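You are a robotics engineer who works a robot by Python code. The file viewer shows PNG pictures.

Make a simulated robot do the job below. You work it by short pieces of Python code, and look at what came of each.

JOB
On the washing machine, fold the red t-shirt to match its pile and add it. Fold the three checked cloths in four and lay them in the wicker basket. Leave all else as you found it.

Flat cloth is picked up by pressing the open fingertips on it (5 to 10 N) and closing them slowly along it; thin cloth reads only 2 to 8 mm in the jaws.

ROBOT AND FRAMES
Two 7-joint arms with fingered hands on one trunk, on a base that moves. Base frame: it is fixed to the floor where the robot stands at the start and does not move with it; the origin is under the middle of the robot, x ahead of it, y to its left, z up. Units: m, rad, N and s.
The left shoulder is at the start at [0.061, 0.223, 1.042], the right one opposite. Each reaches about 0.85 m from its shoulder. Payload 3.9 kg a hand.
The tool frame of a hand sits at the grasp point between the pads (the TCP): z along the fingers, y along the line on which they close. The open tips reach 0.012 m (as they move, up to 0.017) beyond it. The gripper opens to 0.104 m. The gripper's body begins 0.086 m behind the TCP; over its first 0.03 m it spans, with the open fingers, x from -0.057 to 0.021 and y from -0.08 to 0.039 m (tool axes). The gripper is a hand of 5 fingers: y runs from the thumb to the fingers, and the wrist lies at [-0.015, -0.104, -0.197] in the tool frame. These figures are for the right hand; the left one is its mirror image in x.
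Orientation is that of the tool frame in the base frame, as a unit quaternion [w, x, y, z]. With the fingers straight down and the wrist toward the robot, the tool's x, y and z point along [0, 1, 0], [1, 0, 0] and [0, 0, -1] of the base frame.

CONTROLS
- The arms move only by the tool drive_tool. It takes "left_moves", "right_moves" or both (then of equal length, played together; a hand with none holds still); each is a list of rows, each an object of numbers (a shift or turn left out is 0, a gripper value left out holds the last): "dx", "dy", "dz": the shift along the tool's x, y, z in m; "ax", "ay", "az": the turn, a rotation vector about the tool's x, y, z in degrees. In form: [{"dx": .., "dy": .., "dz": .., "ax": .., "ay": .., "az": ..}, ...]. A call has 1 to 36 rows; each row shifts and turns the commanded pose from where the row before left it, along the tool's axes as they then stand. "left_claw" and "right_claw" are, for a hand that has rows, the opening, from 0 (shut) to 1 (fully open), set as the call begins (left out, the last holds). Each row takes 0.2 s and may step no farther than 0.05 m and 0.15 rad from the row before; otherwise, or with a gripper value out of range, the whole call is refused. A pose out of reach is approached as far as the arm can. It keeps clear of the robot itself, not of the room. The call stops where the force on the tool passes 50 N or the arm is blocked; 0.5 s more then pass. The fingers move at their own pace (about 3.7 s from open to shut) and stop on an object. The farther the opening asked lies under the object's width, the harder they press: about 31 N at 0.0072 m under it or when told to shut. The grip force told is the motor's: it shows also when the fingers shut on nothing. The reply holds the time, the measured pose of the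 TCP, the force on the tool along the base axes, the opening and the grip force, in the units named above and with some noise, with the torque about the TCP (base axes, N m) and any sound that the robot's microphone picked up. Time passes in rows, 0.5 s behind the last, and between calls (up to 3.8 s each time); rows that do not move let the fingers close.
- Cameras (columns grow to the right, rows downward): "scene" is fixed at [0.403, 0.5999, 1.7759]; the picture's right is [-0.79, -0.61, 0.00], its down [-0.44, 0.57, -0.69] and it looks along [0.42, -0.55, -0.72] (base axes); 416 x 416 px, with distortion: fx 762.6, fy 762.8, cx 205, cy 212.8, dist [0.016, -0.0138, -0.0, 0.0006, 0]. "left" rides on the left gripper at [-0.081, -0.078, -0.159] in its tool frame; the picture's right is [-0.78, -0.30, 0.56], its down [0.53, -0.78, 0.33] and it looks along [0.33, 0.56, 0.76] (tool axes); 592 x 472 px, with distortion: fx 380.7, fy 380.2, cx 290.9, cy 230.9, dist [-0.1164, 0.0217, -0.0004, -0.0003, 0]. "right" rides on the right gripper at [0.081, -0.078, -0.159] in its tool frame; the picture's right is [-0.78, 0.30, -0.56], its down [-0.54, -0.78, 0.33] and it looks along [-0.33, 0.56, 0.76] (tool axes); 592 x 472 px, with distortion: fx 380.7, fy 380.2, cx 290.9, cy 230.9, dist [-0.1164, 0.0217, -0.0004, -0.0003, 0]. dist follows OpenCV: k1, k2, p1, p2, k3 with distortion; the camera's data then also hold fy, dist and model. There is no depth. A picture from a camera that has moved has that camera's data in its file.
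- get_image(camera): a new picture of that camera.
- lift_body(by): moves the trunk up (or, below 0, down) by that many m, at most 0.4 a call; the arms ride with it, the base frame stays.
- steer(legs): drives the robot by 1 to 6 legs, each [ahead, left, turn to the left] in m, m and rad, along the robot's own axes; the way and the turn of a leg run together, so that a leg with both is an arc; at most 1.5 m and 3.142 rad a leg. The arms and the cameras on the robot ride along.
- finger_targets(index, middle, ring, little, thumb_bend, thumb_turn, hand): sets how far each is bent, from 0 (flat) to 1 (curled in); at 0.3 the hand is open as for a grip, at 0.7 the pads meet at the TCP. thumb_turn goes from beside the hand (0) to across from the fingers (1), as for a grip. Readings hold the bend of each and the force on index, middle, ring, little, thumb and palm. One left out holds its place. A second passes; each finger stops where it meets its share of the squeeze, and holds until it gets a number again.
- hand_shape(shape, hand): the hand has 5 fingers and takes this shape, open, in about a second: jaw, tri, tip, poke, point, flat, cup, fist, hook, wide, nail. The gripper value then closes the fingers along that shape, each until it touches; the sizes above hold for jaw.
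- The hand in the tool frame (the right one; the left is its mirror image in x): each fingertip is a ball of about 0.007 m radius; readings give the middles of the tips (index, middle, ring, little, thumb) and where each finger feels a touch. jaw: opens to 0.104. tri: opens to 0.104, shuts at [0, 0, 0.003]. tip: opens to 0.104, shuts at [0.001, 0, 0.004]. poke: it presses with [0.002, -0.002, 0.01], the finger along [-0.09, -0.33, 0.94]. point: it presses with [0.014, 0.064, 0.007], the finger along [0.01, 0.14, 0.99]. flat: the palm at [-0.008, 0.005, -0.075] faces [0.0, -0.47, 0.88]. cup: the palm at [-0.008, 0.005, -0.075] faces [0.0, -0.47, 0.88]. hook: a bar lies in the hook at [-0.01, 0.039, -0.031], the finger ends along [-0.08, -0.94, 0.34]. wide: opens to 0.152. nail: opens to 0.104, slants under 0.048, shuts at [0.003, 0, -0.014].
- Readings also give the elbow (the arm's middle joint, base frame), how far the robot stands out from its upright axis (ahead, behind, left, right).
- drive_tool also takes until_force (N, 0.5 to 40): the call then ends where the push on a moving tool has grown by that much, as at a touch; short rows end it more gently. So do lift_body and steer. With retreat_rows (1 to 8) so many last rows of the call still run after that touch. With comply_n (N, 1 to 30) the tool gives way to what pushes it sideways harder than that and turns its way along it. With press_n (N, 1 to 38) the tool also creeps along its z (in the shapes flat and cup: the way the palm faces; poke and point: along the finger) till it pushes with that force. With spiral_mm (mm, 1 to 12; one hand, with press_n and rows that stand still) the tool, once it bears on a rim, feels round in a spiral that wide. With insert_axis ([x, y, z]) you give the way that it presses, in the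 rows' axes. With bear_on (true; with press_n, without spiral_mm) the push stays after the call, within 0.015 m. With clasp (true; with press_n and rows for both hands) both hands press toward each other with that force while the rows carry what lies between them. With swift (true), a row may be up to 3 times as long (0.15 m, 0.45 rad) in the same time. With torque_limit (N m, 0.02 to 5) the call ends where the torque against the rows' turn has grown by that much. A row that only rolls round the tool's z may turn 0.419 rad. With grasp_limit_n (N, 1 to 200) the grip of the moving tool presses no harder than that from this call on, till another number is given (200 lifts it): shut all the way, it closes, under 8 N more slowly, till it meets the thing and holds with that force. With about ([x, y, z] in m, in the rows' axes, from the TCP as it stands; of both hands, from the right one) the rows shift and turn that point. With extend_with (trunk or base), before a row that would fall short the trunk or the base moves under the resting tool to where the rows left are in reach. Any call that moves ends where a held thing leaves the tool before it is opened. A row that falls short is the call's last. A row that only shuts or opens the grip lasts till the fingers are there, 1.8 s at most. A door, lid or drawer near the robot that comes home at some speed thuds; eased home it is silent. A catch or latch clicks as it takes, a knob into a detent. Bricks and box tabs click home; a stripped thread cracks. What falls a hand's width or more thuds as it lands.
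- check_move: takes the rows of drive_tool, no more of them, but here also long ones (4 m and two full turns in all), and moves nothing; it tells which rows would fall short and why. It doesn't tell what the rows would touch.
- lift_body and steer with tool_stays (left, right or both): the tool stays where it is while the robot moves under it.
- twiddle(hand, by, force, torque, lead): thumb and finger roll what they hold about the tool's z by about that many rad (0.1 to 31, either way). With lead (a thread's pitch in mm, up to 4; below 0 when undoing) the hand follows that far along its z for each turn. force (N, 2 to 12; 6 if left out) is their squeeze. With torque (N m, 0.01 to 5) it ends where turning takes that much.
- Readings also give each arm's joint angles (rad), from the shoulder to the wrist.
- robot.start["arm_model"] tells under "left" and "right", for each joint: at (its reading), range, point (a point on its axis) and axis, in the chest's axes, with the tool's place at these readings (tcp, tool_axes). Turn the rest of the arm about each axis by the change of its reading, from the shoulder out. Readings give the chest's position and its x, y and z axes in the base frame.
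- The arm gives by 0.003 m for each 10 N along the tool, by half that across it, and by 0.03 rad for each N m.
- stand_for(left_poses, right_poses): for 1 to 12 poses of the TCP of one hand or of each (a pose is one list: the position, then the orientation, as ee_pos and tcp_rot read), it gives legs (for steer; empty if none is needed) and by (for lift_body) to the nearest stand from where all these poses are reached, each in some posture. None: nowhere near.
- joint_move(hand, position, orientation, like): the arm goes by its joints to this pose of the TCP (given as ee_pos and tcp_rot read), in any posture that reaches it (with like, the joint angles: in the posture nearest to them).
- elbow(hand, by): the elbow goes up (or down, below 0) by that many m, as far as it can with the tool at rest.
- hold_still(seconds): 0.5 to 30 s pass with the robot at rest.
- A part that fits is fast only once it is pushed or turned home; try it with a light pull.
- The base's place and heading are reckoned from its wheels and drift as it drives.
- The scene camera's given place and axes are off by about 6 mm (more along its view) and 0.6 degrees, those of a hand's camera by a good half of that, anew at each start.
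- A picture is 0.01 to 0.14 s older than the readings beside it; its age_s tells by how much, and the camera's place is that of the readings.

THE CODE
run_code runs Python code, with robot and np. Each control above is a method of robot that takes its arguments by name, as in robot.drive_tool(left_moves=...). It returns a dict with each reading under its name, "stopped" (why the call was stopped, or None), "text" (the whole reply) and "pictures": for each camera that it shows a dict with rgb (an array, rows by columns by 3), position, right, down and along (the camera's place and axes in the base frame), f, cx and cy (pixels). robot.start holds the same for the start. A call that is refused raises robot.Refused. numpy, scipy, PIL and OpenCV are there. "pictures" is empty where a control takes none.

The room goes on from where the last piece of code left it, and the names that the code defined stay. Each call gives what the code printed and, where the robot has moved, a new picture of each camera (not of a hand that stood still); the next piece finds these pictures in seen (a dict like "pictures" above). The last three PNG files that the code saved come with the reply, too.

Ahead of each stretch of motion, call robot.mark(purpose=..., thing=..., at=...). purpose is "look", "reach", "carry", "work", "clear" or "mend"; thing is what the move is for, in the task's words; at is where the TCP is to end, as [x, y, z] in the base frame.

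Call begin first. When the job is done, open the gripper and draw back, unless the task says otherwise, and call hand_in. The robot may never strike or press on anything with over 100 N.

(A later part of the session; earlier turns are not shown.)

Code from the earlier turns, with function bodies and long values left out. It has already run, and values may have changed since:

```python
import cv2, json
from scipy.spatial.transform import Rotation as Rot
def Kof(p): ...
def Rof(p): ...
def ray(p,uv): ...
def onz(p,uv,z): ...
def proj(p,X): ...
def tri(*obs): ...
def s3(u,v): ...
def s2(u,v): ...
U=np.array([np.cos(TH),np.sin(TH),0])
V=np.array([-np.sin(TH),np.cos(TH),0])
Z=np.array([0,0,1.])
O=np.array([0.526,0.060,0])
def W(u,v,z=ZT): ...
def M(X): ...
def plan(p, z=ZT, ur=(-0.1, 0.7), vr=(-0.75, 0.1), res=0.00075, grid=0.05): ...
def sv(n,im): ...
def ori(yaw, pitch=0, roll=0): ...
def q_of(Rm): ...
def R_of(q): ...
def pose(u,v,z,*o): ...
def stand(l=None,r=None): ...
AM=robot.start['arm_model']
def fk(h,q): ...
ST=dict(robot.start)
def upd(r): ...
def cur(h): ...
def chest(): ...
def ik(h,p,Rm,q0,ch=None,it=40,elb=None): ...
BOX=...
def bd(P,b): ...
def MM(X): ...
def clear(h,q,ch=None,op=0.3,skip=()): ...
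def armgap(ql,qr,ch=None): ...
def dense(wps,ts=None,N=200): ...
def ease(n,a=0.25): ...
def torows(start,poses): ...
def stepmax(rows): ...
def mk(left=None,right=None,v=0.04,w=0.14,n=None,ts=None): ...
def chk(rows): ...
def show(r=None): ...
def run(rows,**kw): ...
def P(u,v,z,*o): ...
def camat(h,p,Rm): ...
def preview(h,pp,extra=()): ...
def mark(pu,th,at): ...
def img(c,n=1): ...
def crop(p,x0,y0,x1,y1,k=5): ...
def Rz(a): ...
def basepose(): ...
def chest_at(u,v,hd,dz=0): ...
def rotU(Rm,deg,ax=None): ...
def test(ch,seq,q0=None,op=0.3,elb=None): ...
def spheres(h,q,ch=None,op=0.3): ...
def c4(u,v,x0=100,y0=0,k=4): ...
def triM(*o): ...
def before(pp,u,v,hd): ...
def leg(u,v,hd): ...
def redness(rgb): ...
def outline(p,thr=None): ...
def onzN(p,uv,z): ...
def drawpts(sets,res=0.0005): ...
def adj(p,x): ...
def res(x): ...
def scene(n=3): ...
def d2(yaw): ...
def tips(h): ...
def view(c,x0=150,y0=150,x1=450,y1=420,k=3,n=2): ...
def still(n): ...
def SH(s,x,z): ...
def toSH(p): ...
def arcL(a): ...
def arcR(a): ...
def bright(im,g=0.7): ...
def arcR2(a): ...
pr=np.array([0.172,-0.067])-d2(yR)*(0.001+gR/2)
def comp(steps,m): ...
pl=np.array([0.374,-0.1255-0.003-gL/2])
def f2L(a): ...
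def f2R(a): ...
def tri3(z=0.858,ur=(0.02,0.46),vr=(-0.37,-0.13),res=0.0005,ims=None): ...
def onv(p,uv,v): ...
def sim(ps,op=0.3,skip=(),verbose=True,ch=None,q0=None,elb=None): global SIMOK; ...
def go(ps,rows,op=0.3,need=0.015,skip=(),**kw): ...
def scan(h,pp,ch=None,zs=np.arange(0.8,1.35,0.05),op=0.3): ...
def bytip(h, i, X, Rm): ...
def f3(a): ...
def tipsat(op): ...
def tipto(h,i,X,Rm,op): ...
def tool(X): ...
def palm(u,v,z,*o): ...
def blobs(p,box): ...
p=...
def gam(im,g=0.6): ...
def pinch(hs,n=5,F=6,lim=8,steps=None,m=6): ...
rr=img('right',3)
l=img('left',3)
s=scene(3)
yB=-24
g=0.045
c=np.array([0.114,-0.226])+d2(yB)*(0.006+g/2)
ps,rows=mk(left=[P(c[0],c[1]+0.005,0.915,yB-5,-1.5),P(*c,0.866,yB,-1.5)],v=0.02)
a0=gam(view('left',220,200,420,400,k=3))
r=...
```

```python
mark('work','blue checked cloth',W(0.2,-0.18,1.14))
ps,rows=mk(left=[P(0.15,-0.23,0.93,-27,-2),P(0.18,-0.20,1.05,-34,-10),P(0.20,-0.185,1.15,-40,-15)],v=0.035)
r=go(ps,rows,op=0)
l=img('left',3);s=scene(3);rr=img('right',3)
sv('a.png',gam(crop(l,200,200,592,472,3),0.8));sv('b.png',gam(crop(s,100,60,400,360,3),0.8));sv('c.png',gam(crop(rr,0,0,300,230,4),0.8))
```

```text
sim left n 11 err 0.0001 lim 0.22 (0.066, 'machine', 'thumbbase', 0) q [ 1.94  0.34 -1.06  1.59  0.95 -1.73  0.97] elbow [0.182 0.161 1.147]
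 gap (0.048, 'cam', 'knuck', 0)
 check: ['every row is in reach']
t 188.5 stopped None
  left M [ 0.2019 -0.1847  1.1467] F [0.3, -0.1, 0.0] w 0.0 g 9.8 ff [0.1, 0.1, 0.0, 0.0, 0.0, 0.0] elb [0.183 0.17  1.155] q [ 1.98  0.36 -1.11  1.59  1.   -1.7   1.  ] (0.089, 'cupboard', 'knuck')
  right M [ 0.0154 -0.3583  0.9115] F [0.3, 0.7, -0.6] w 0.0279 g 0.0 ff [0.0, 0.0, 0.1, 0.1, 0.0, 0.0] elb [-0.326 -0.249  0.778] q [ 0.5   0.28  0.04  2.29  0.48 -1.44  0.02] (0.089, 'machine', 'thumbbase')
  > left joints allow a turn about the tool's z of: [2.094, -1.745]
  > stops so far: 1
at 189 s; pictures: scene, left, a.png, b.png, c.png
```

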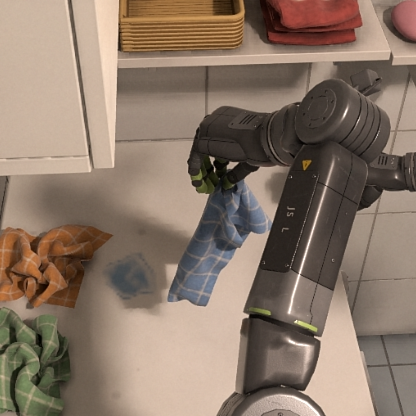

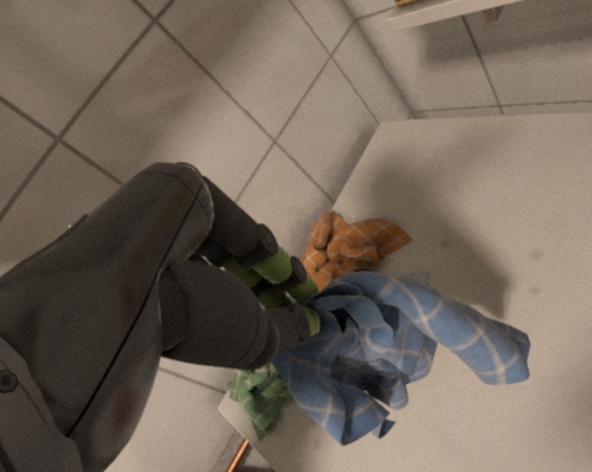

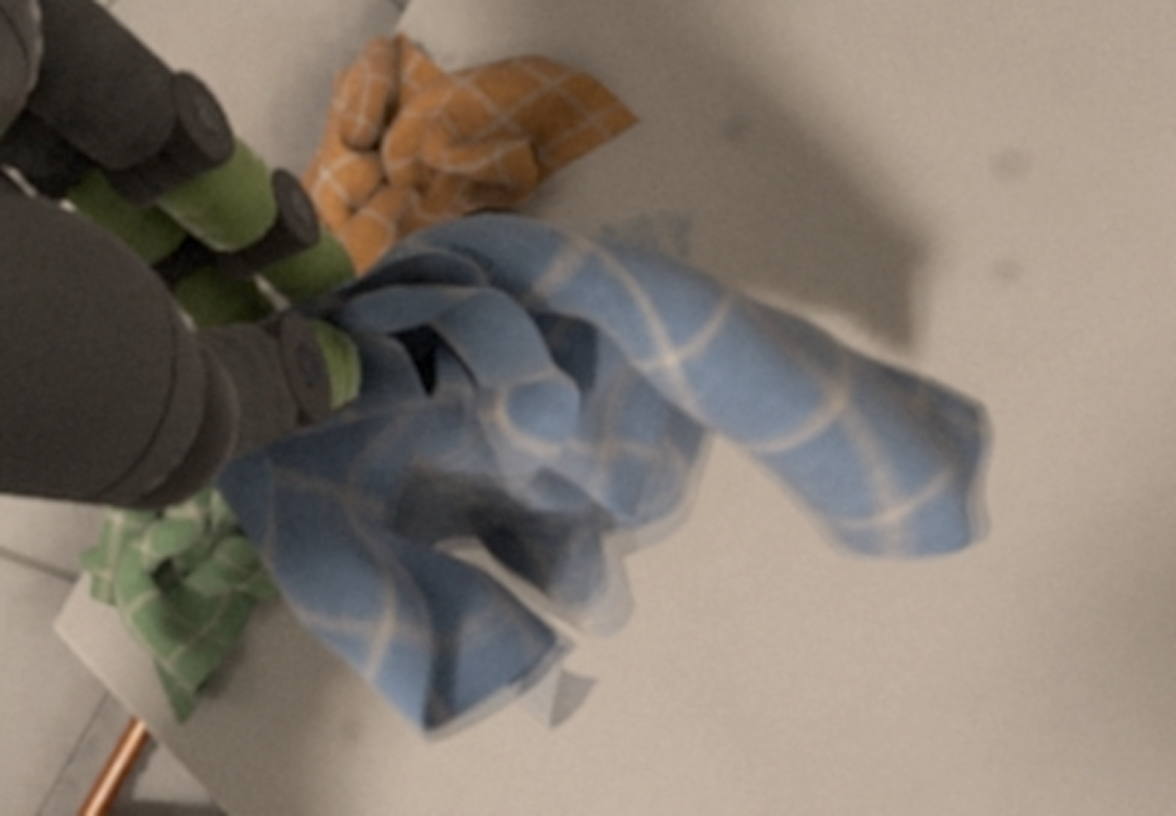

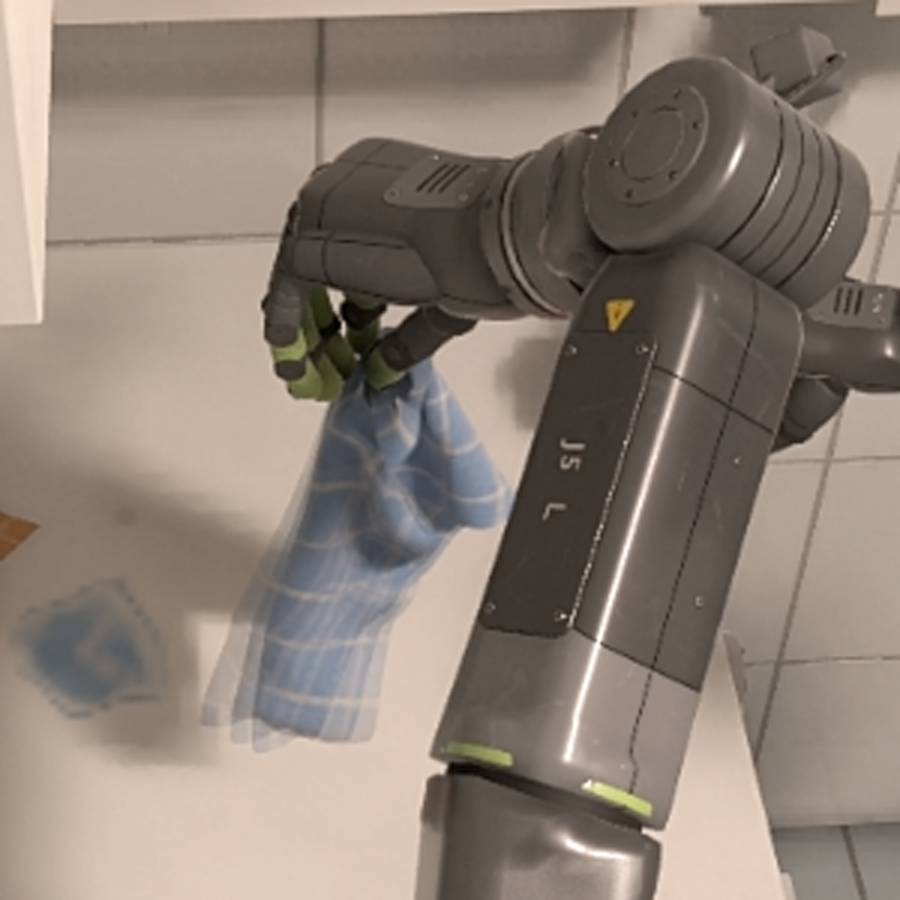

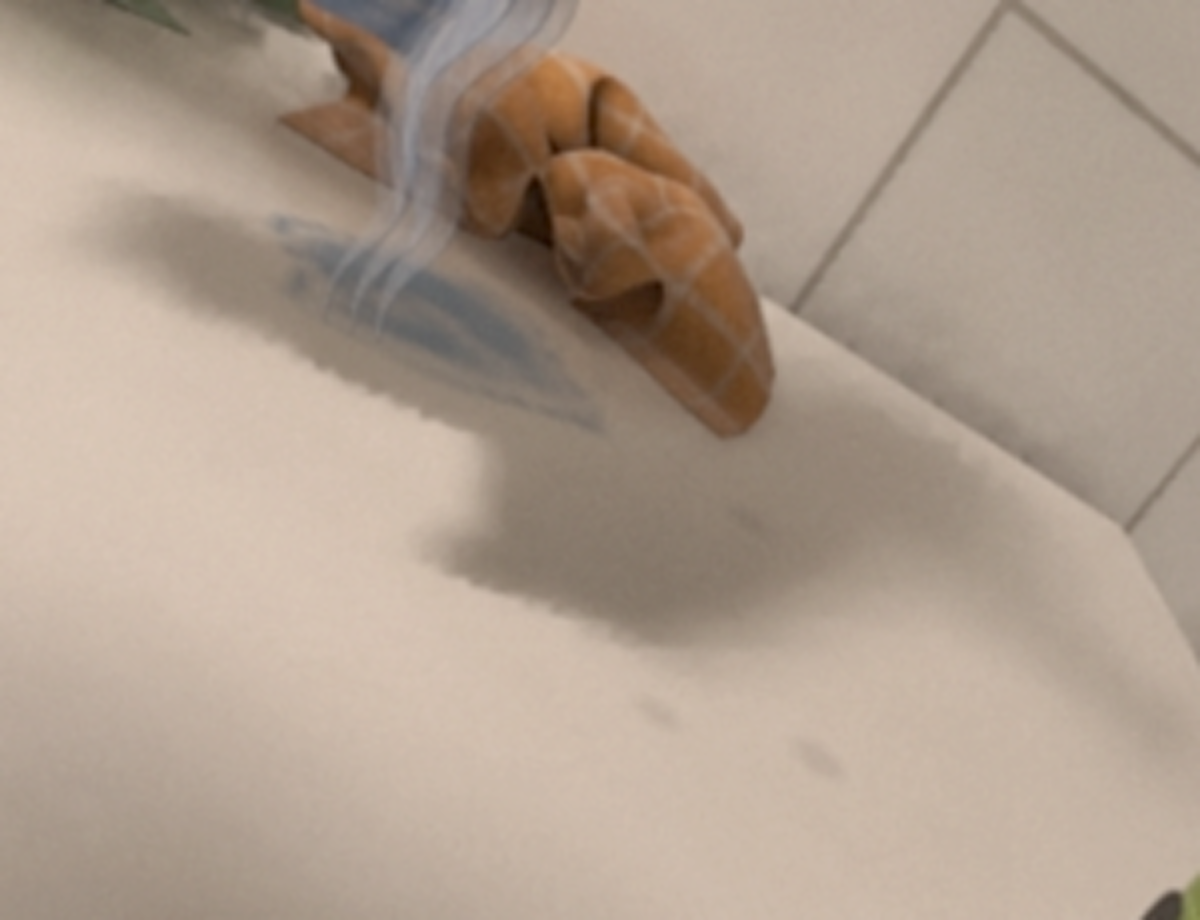

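```python
import inspect
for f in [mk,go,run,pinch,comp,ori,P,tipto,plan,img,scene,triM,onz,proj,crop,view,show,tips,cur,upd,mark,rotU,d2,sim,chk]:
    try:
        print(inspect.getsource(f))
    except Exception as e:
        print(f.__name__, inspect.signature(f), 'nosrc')
p=scene(3); sv('a',p['rgb'])
pl=img('left',2); pr=img('right',2)
sv('b',pl['rgb']); sv('c',pr['rgb'])
print(ST.keys())
```

```text
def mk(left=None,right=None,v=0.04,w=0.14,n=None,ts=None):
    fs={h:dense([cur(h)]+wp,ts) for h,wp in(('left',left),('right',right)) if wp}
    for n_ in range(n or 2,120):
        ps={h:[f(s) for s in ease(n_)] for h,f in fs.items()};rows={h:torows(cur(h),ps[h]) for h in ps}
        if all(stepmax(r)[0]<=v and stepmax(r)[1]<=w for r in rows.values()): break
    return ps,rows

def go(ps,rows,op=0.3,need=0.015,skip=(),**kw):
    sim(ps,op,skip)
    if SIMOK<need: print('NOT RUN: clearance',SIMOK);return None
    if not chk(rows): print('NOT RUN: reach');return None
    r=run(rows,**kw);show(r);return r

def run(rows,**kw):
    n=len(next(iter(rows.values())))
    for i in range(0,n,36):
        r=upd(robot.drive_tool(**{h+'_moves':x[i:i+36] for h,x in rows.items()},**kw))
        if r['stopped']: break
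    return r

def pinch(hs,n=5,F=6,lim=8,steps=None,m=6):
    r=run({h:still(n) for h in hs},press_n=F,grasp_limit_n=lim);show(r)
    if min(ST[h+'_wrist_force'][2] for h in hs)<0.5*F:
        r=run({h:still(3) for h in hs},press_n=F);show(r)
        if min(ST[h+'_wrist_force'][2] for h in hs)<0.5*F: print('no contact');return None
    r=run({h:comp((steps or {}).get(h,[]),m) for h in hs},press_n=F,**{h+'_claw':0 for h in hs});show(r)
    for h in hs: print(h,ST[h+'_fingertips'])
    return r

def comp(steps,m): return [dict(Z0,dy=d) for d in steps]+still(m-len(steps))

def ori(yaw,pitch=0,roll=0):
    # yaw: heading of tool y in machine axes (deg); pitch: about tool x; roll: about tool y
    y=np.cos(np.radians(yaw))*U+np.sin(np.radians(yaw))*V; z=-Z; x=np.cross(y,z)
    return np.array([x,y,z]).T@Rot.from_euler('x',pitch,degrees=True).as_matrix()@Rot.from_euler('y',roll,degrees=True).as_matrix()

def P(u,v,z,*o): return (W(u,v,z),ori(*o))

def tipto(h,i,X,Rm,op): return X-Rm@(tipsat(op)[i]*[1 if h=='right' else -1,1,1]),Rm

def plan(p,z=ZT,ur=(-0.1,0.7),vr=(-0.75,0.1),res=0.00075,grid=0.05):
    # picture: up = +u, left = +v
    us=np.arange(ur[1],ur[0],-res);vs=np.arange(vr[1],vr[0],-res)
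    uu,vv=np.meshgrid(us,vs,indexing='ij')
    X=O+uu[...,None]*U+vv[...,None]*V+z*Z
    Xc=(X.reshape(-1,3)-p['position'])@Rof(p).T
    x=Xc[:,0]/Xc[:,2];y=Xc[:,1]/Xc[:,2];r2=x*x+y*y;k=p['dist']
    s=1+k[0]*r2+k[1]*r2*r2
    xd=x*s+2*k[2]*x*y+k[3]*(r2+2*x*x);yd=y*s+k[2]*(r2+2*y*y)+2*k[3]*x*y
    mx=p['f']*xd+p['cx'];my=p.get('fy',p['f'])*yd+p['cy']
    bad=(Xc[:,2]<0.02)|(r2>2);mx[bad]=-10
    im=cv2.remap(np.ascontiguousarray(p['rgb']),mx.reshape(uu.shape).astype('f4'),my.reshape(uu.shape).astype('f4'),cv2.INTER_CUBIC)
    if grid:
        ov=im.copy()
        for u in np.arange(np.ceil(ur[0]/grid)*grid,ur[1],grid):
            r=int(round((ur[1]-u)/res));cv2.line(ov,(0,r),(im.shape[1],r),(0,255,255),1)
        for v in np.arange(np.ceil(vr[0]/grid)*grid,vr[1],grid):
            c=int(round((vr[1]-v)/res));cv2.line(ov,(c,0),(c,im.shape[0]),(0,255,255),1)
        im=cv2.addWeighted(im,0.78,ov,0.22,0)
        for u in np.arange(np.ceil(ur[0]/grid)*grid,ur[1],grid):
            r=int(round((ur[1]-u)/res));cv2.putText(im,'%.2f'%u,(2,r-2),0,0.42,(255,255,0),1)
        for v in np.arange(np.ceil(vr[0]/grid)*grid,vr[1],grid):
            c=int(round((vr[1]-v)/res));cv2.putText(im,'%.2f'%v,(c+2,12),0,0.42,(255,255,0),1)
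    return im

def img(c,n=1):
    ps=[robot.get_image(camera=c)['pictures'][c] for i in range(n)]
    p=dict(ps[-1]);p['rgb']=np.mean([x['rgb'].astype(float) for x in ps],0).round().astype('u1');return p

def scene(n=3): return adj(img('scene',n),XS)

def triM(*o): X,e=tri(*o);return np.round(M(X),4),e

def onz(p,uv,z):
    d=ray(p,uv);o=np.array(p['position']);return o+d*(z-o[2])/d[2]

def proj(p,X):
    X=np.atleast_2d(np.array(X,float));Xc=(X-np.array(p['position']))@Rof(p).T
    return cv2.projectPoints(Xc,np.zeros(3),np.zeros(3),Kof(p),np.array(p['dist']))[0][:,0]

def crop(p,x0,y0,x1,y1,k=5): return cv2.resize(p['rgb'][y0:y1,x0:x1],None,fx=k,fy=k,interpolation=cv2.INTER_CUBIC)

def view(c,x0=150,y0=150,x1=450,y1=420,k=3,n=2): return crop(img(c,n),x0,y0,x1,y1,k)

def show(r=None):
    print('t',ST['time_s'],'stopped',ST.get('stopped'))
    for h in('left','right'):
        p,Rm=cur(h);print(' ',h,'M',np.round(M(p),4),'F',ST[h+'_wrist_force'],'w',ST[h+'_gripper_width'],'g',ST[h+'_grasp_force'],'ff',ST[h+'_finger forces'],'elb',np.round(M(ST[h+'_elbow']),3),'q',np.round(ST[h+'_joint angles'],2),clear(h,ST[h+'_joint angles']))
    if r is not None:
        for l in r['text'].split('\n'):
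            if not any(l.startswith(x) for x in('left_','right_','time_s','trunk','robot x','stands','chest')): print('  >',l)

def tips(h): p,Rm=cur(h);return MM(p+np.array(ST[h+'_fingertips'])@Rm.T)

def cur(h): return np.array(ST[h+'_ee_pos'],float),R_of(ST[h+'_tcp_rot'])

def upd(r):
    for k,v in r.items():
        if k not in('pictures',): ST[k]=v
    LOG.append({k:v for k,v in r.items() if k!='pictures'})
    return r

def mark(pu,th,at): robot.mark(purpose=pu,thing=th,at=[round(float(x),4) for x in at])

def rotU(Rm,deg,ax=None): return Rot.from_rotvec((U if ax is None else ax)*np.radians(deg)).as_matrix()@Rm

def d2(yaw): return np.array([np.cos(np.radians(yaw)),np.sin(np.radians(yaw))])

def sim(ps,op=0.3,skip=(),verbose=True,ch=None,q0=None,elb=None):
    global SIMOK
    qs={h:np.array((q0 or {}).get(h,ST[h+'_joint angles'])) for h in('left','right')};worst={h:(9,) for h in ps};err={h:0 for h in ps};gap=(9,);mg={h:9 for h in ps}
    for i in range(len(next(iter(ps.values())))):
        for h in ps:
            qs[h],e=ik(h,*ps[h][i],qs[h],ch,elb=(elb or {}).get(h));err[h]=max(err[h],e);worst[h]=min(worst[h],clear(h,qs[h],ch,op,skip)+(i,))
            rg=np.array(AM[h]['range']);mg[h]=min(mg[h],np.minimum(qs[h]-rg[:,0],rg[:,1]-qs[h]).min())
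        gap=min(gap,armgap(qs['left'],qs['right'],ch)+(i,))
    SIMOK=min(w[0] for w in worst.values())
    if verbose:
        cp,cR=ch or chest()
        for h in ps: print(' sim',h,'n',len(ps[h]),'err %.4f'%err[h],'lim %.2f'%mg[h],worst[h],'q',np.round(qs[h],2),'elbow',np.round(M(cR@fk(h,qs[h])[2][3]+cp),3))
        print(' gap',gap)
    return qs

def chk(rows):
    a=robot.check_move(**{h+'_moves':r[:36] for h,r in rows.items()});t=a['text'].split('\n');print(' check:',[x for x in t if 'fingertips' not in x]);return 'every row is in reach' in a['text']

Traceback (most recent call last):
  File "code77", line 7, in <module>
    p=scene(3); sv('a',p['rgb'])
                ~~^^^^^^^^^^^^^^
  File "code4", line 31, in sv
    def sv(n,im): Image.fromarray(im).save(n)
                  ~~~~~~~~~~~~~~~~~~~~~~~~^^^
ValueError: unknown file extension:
at 193 s; pictures: none, as the robot has not moved
```

```python
p=scene(3); sv('a.png',cv2.resize(p['rgb'],None,fx=2.4,fy=2.4,interpolation=cv2.INTER_CUBIC))
pl=img('left',2); pr=img('right',2)
sv('b.png',cv2.resize(pl['rgb'],None,fx=1.6,fy=1.6)); sv('c.png',cv2.resize(pr['rgb'],None,fx=1.6,fy=1.6))
show()
print(BOX)
```

```text
t 188.5 stopped None
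  left M [ 0.2019 -0.1847  1.1467] F [0.3, -0.1, 0.0] w 0.0 g 9.8 ff [0.1, 0.1, 0.0, 0.0, 0.0, 0.0] elb [0.183 0.17  1.155] q [ 1.98  0.36 -1.11  1.59  1.   -1.7   1.  ] (0.089, 'cupboard', 'knuck')
  right M [ 0.0154 -0.3583  0.9115] F [0.3, 0.7, -0.6] w 0.0279 g 0.0 ff [0.0, 0.0, 0.1, 0.1, 0.0, 0.0] elb [-0.326 -0.249  0.778] q [ 0.5   0.28  0.04  2.29  0.48 -1.44  0.02] (0.089, 'machine', 'thumbbase')
{'machine': ([0, -0.59, 0], [0.55, 0, 0.846]), 'rwall': ([-3, -2, 0], [3, -0.72, 3]), 'bwall': ([0.575, -3, 0], [2, 3, 3]), 'shelf1': ([-0.088, -0.72, 1.075], [0.36, -0.502, 1.097]), 'pile': ([-0.05, -0.72, 1.09], [0.11, -0.505, 1.17]), 'basket': ([0.142, -0.7, 1.095], [0.34, -0.512, 1.163]), 'shelf2': ([-0.8, -0.72, 1.02], [-0.11, -0.555, 1.15]), 'cupboard': ([0.31, -0.72, 1.3], [0.6, 0.01, 2]), 'sink': ([0.14, 0.18, 0], [0.6, 0.9, 0.88])}
at 194 s; pictures: a.png, b.png, c.png
```

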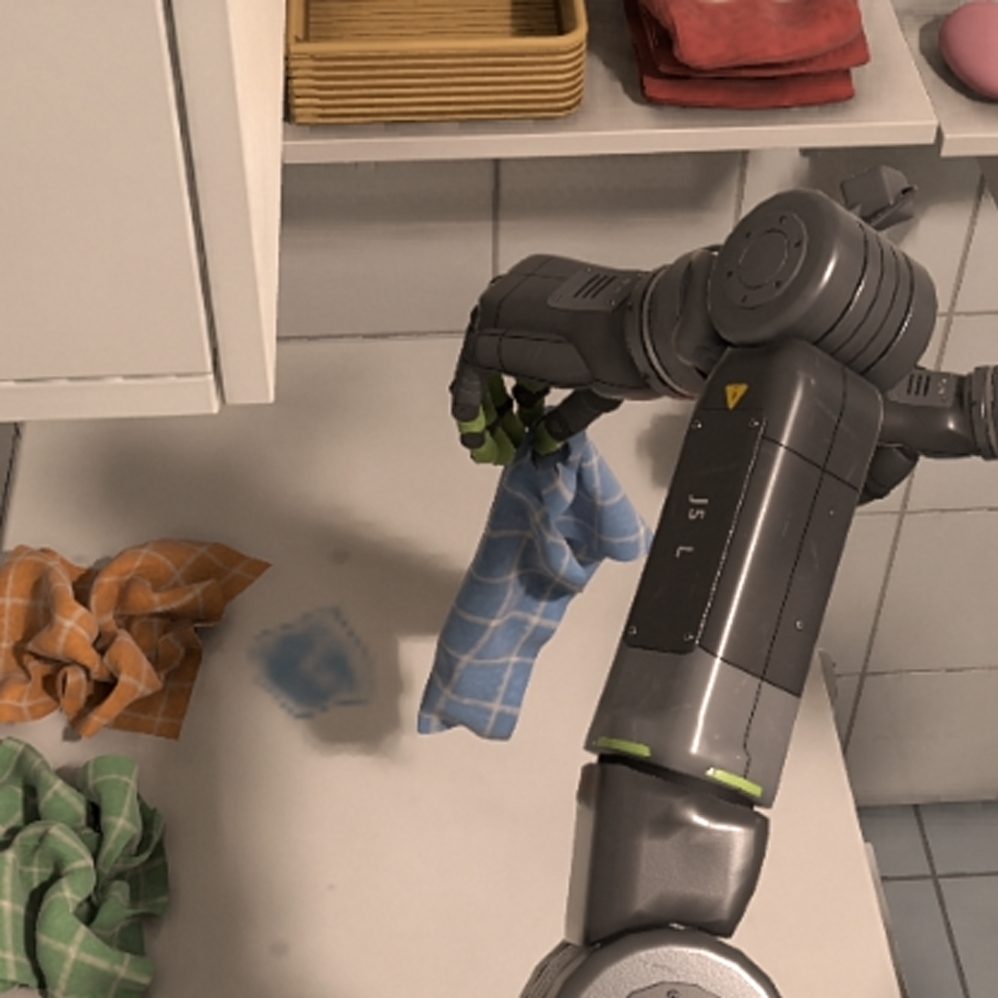

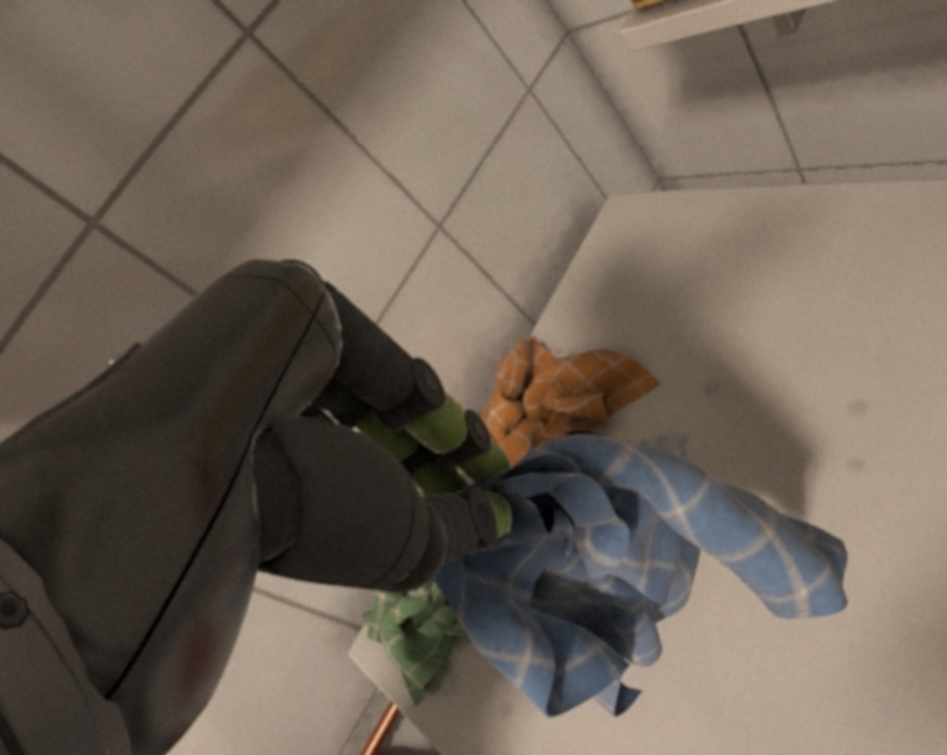

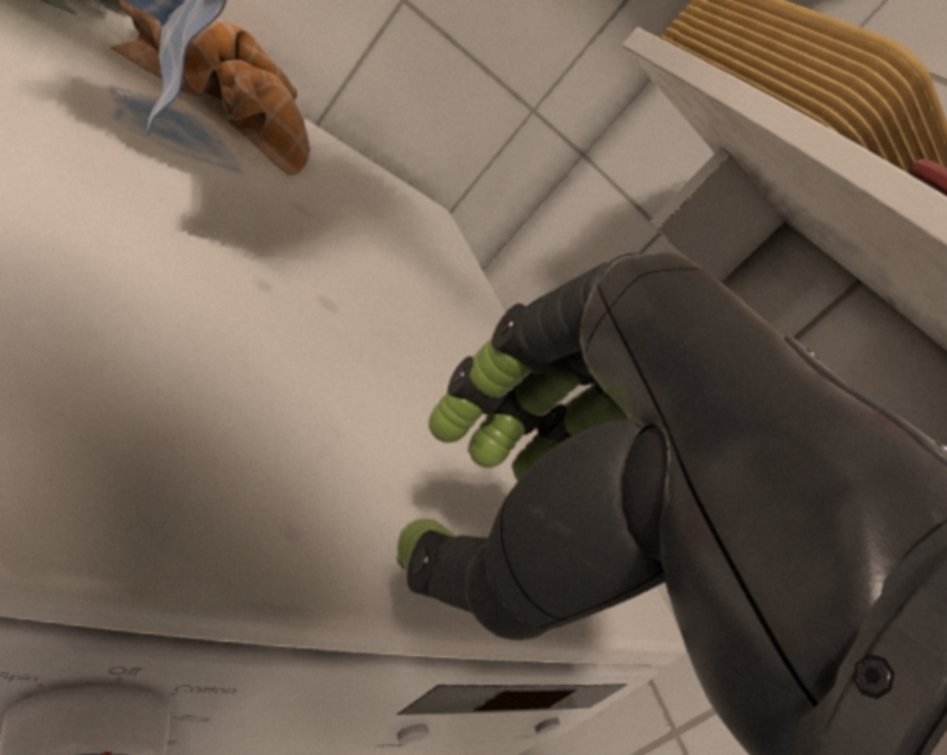

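```python
p=scene(4); pl=img('left',3); pr=img('right',3)
sv('a.png',bright(crop(p,160,165,290,320,7)))
sv('b.png',bright(crop(pl,250,250,550,470,4)))
sv('c.png',bright(crop(pr,20,0,220,130,6)))
```

```text
at 194 s; pictures: a.png, b.png, c.png
```

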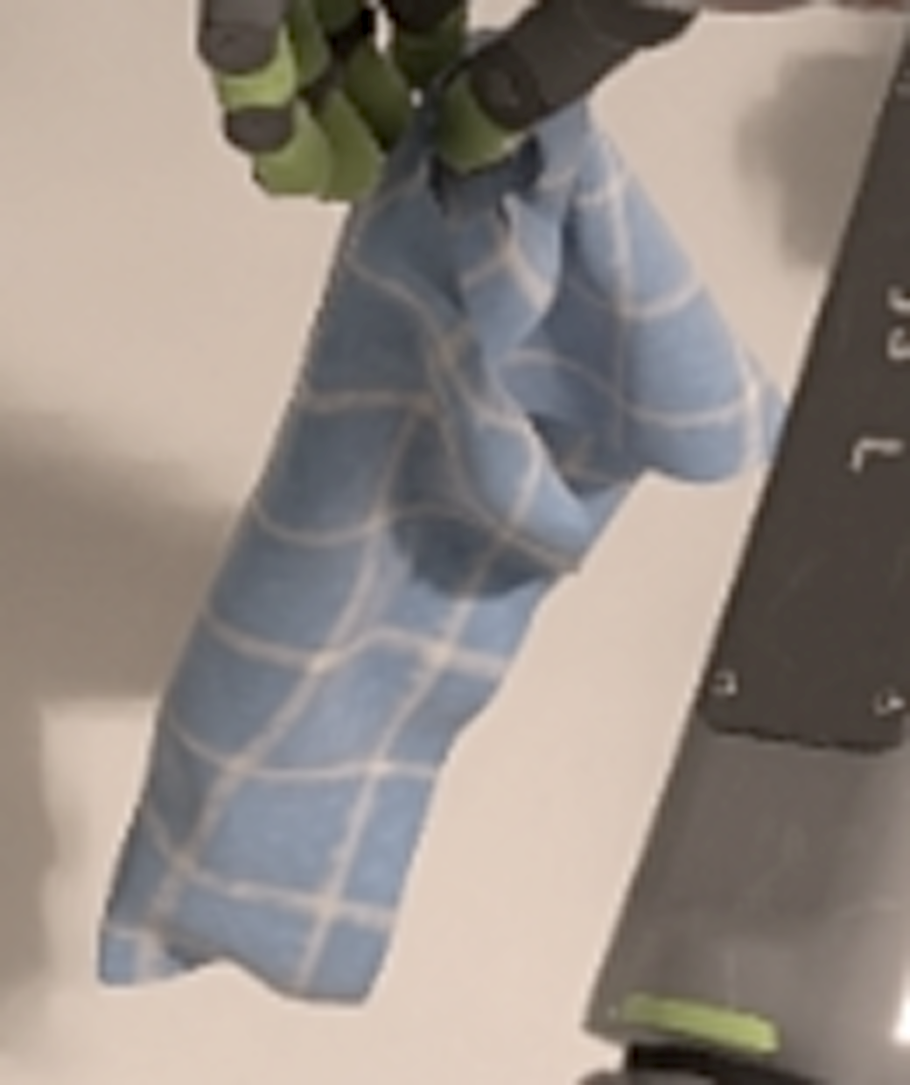

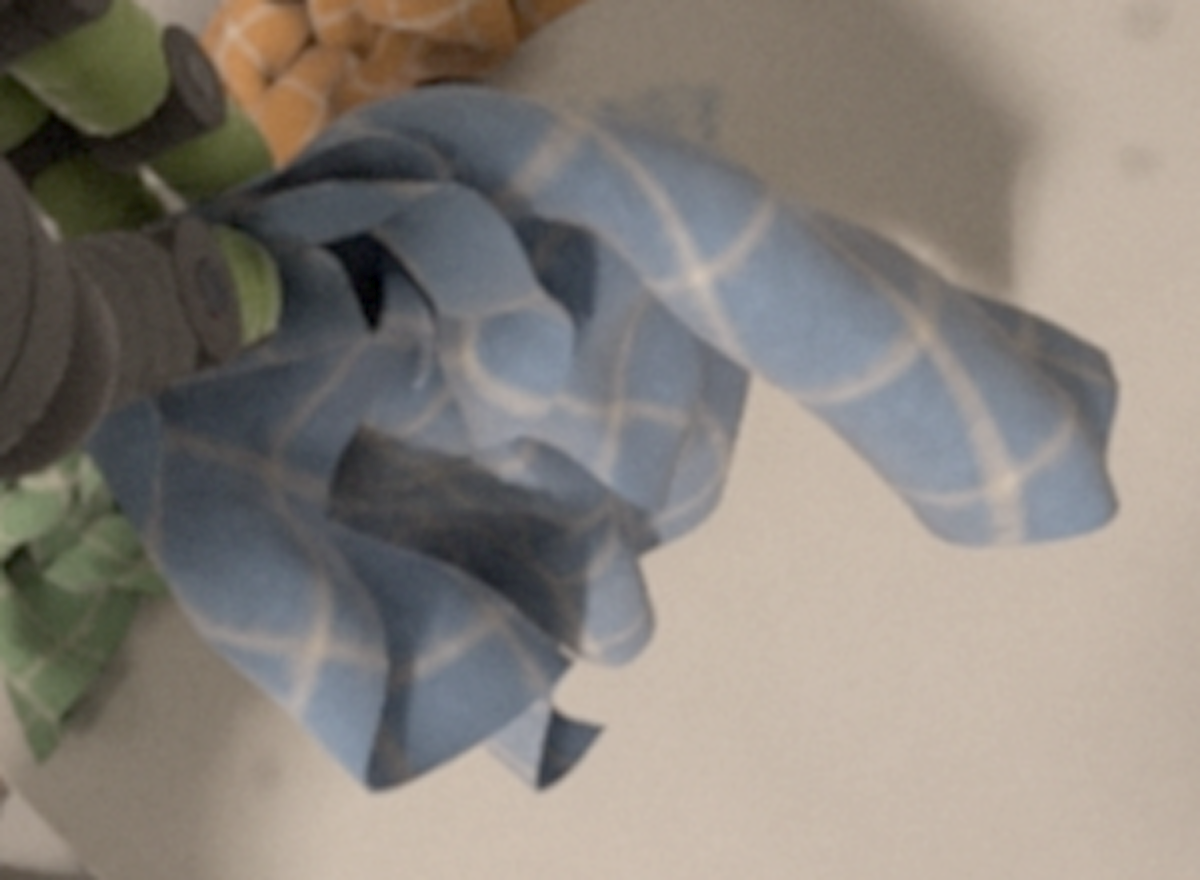

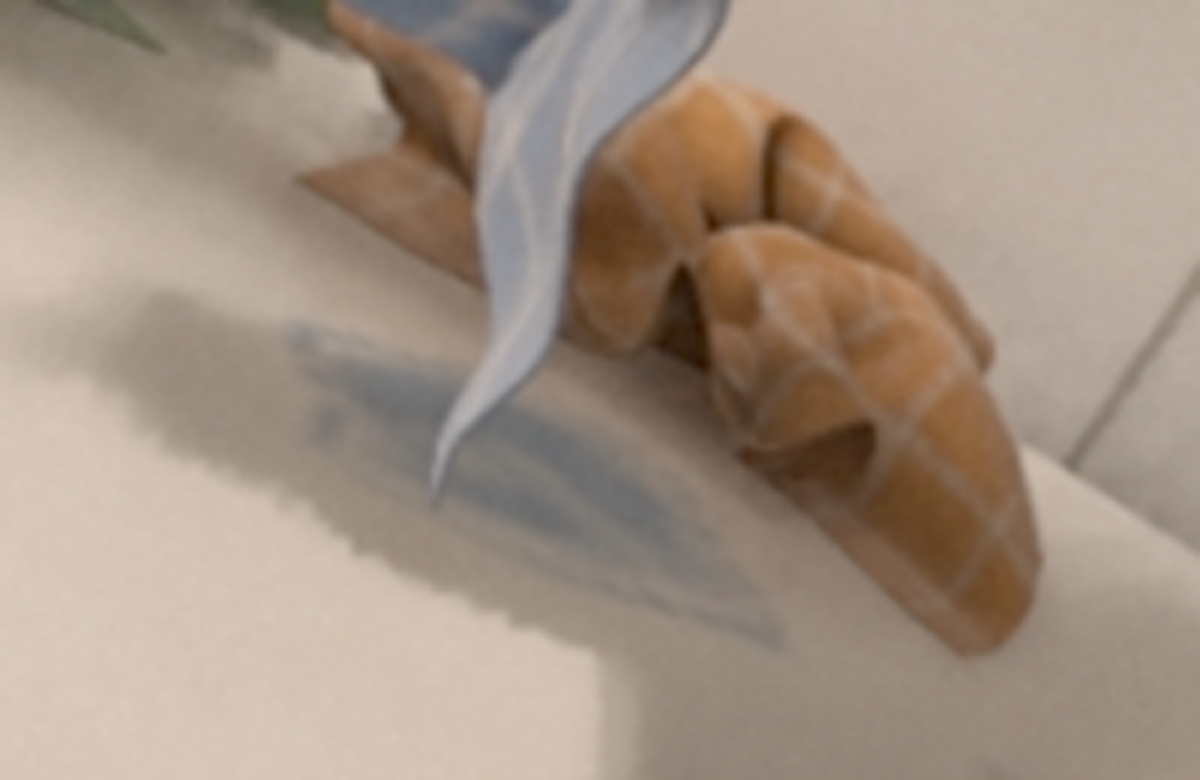

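```python
S=lambda x,y:(160+x/7,165+y/7);Lc=lambda x,y:(250+x/4,250+y/4);Rc=lambda x,y:(20+x/6,y/6)
print('A',triM((p,S(365,1000)),(pr,Rc(435,505))),triM((pl,Lc(603,728)),(pr,Rc(435,505))),triM((p,S(365,1000)),(pl,Lc(603,728))))
print('left low',triM((p,S(100,980)),(pr,Rc(490,85))), triM((p,S(100,980)),(pl,Lc(372,790))),triM((p,S(100,980)),(pl,Lc(540,790))))
print('mid',triM((p,S(578,570)),(pl,Lc(620,660))),triM((p,S(578,570)),(pl,Lc(372,790))))
print('loop',triM((p,S(770,460)),(pl,Lc(1115,515))),triM((p,S(710,480)),(pl,Lc(960,545))))
print(M(p['position']),M(pl['position']),M(pr['position']))
```

```text
A (array([ 0.2159, -0.2282,  0.8645]), [0.0305, 0.0305]) (array([ 0.2285, -0.195 ,  0.891 ]), [0.0583, 0.0583]) (array([ 0.2171, -0.1398,  0.9341]), [0.0026, 0.0026])
left low (array([ 0.2716, -0.211 ,  0.9008]), [0.0321, 0.0321]) (array([ 0.2566, -0.1108,  0.9671]), [0.0125, 0.0125]) (array([ 0.2483, -0.1304,  0.9339]), [0.0222, 0.0222])
mid (array([ 0.1756, -0.1604,  1.0339]), [0.0008, 0.0008]) (array([ 0.1808, -0.1276,  1.0717]), [0.0018, 0.0018])
loop (array([ 0.129 , -0.22  ,  0.9959]), [0.0009, 0.0009]) (array([ 0.1443, -0.2031,  1.0098]), [0.0001, 0.0001])
[0.2616 0.4983 1.7749] [ 0.0606 -0.1733  1.2803] [-0.0958 -0.2323  1.01  ]
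at 194 s; pictures: none, as the robot has not moved
```

```python
a=bright(crop(p,160,165,290,320,7)).copy();b=bright(crop(pl,250,250,550,470,4)).copy()
for uv,col in((Rc(435,505),(255,0,0)),(Rc(490,85),(0,255,0)),(Rc(720,10),(255,255,0))):
  for z in np.arange(0.85,1.0,0.01):
    X=onz(pr,uv,z)
    s=(proj(p,X)[0]-[160,165])*7; l=(proj(pl,X)[0]-[250,250])*4
    if np.abs(s).max()<3000 and np.abs(l).max()<3000:
        cv2.circle(a,tuple(s.astype(int)),4,col,-1);cv2.circle(b,tuple(l.astype(int)),4,col,-1)
        cv2.putText(a,'%.2f'%z,tuple(s.astype(int)),0,0.5,col,1);cv2.putText(b,'%.2f'%z,tuple(l.astype(int)),0,0.5,col,1)
    if col==(255,0,0): print(np.round(M(X),3))
sv('a.png',a);sv('b.png',b)
```

```text
[ 0.302 -0.257  0.85 ]
[ 0.277 -0.256  0.86 ]
[ 0.252 -0.254  0.87 ]
[ 0.228 -0.253  0.88 ]
[ 0.203 -0.251  0.89 ]
[ 0.178 -0.249  0.9  ]
[ 0.153 -0.248  0.91 ]
[ 0.128 -0.246  0.92 ]
[ 0.103 -0.245  0.93 ]
[ 0.078 -0.243  0.94 ]
[ 0.053 -0.242  0.95 ]
[ 0.029 -0.24   0.96 ]
[ 0.004 -0.239  0.97 ]
[-0.021 -0.237  0.98 ]
[-0.046 -0.235  0.99 ]
[-0.071 -0.234  1.   ]
at 194 s; pictures: a.png, b.png
```

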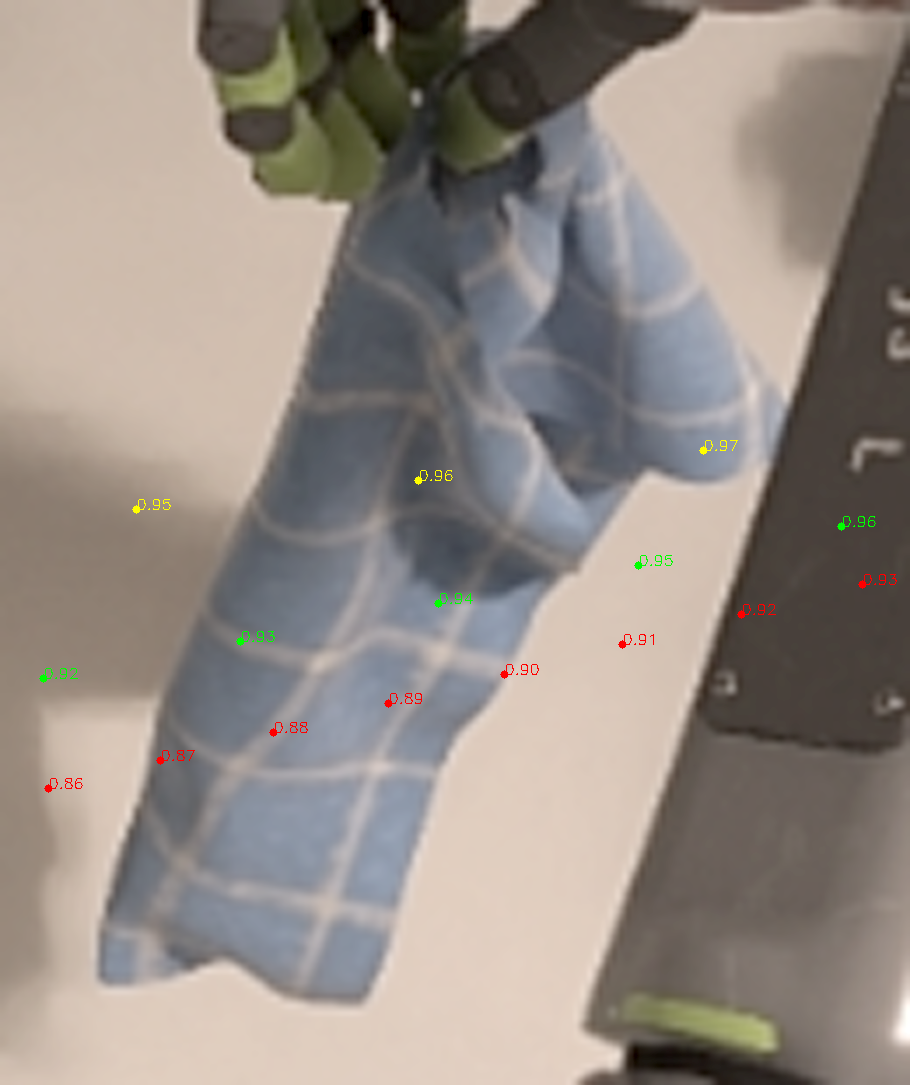

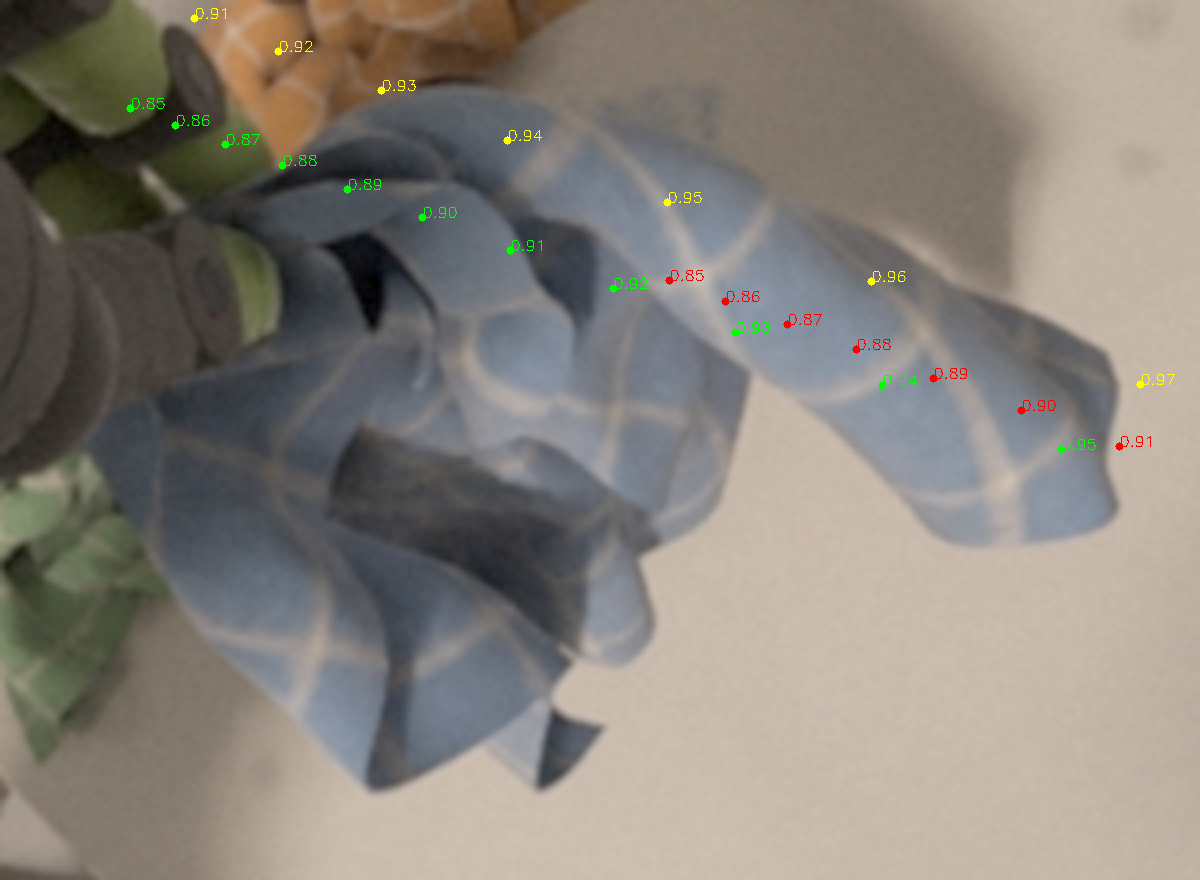

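```python
def oz(h,hd,el=0,roll=0):
    # fingers along heading hd, elevation el; index side up; roll>0 turns the palm downward
    z=np.cos(np.radians(el))*(np.cos(np.radians(hd))*U+np.sin(np.radians(hd))*V)+np.sin(np.radians(el))*Z
    up=Z-z*(Z@z);up/=np.linalg.norm(up);x=up if h=='right' else -up;y=np.cross(z,x)
    return np.array([x,y,z]).T@Rot.from_euler('z',-roll if h=='right' else roll,degrees=True).as_matrix()
print(np.round(np.array(AM['right']['range']),2).T,np.round(np.array(AM['left']['range']),2).T)
print(np.round([M(O+c)for c in oz('right',0,0,90).T],2))
for hd,el in((0,0),(-10,0),(-15,10),(10,10),(0,15)):
    print(hd,el)
    ps,rows=mk(left=[P(0.17,-0.18,1.25,-40,-15)],right=[(W(0.10,-0.25,1.015),oz('right',hd,el)),(W(0.19,-0.25,1.015),oz('right',hd,el))])
    sim(ps,0.5);chk(rows)
```

```text
[[-1.15 -0.4  -2.57  0.03 -2.86 -2.01 -3.  ]
 [ 2.97  2.57  2.57  2.51  2.86  2.01  3.  ]] [[-1.15 -0.4  -2.57  0.03 -2.86 -2.01 -3.  ]
 [ 2.97  2.57  2.57  2.51  2.86  2.01  3.  ]]
[[-0.  1.  0.]
 [-0. -0.  1.]
 [ 1.  0.  0.]]
0 0
 sim left n 28 err 0.0000 lim 0.21 (0.08, 'cupboard', 'fing', 18) q [ 2.19  0.24 -1.05  1.36  1.09 -1.8   0.9 ] elbow [0.147 0.148 1.221]
 sim right n 28 err 0.0002 lim 0.02 (0.062, 'machine', 'fore', 27) q [ 0.48 -0.38 -0.34  1.98 -0.64 -0.86  1.77] elbow [-0.208 -0.064  0.788]
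 gap (0.163, 'tip', 'cam', 27)
 check: ['every row is in reach']
-10 0
 sim left n 29 err 0.0000 lim 0.21 (0.08, 'cupboard', 'fing', 19) q [ 2.19  0.24 -1.05  1.36  1.09 -1.8   0.9 ] elbow [0.147 0.148 1.221]
 sim right n 29 err 0.0002 lim 0.02 (0.051, 'machine', 'fore', 28) q [ 0.51 -0.38 -0.45  1.91 -0.97 -0.97  2.05] elbow [-0.201 -0.067  0.792]
 gap (0.154, 'tip', 'cam', 28)
 check: ['every row is in reach']
-15 10
 sim left n 30 err 0.0000 lim 0.21 (0.08, 'cupboard', 'fing', 20) q [ 2.19  0.24 -1.05  1.36  1.09 -1.8   0.9 ] elbow [0.147 0.148 1.221]
 sim right n 30 err 0.0002 lim 0.02 (0.031, 'machine', 'fore', 29) q [ 0.47 -0.38 -0.48  1.81 -1.29 -0.86  2.42] elbow [-0.21  -0.06   0.787]
 gap (0.181, 'tip', 'cam', 29)
 check: ['every row is in reach']
10 10
 sim left n 29 err 0.0000 lim 0.21 (0.08, 'cupboard', 'fing', 19) q [ 2.19  0.24 -1.05  1.36  1.09 -1.8   0.9 ] elbow [0.147 0.148 1.221]
 sim right n 29 err 0.0002 lim 0.02 (0.051, 'machine', 'fore', 28) q [ 0.42 -0.38 -0.21  1.97 -0.23 -0.59  1.55] elbow [-0.222 -0.057  0.781]
 gap (0.203, 'tip', 'cam', 28)
 check: ['every row is in reach']
0 15
 sim left n 30 err 0.0000 lim 0.21 (0.08, 'cupboard', 'fing', 20) q [ 2.19  0.24 -1.05  1.36  1.09 -1.8   0.9 ] elbow [0.147 0.148 1.221]
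 sim right n 30 err 0.0002 lim 0.02 (0.031, 'machine', 'fore', 29) q [ 0.4  -0.38 -0.32  1.89 -0.86 -0.5   2.14] elbow [-0.228 -0.05   0.779]
 gap (0.208, 'tip', 'cam', 29)
 check: ['every row is in reach']
at 194 s; pictures: scene
```

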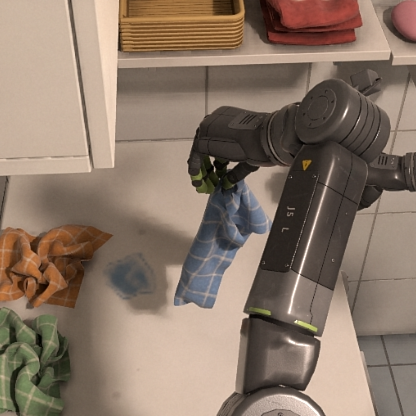

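```python
RG=oz('right',15,8)
ps,rows=mk(left=[P(0.175,-0.22,1.25,-25,-15)],right=[(W(0.105,-0.305,1.005),RG)],v=0.03)
mark('reach','free corner of the blue checked cloth',W(0.105,-0.305,1.005))
r=go(ps,rows,op=0.5,right_claw=0.5)
```

```text
sim left n 16 err 0.0002 lim 0.16 (0.081, 'cupboard', 'fing', 10) q [ 2.25  0.04 -1.15  1.1   0.97 -1.85  1.03] elbow [0.106 0.097 1.239]
 sim right n 16 err 0.0002 lim 0.02 (0.087, 'machine', 'palm', 13) q [ 0.38 -0.38  0.12  2.18  0.39 -0.85  1.  ] elbow [-0.236 -0.054  0.774]
 gap (0.238, 'tip', 'tip', 15)
 check: ['every row is in reach']
t 198.0 stopped None
  left M [ 0.1747 -0.2201  1.2494] F [0.1, -0.2, -0.1] w 0.0 g 10.4 ff [0.0, 0.0, 0.1, 0.0, 0.0, 0.0] elb [0.102 0.11  1.255] q [ 2.31  0.07 -1.27  1.11  1.09 -1.79  1.07] (0.09, 'cupboard', 'fing')
  right M [ 0.105  -0.3048  1.0047] F [1.0, 0.6, 0.8] w 0.051 g 0.0 ff [0.0, 0.1, 0.1, 0.1, 0.1, 0.0] elb [-0.301 -0.149  0.752] q [ 0.37 -0.   -0.11  2.19  0.18 -0.73  1.55] (0.087, 'machine', 'palm')
  > left joints allow a turn about the tool's z of: [1.745, -0.698]
  > right joints allow a turn about the tool's z of: [2.094, -5.585]
  > stops so far: 1
at 198 s; pictures: scene, right, left
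```

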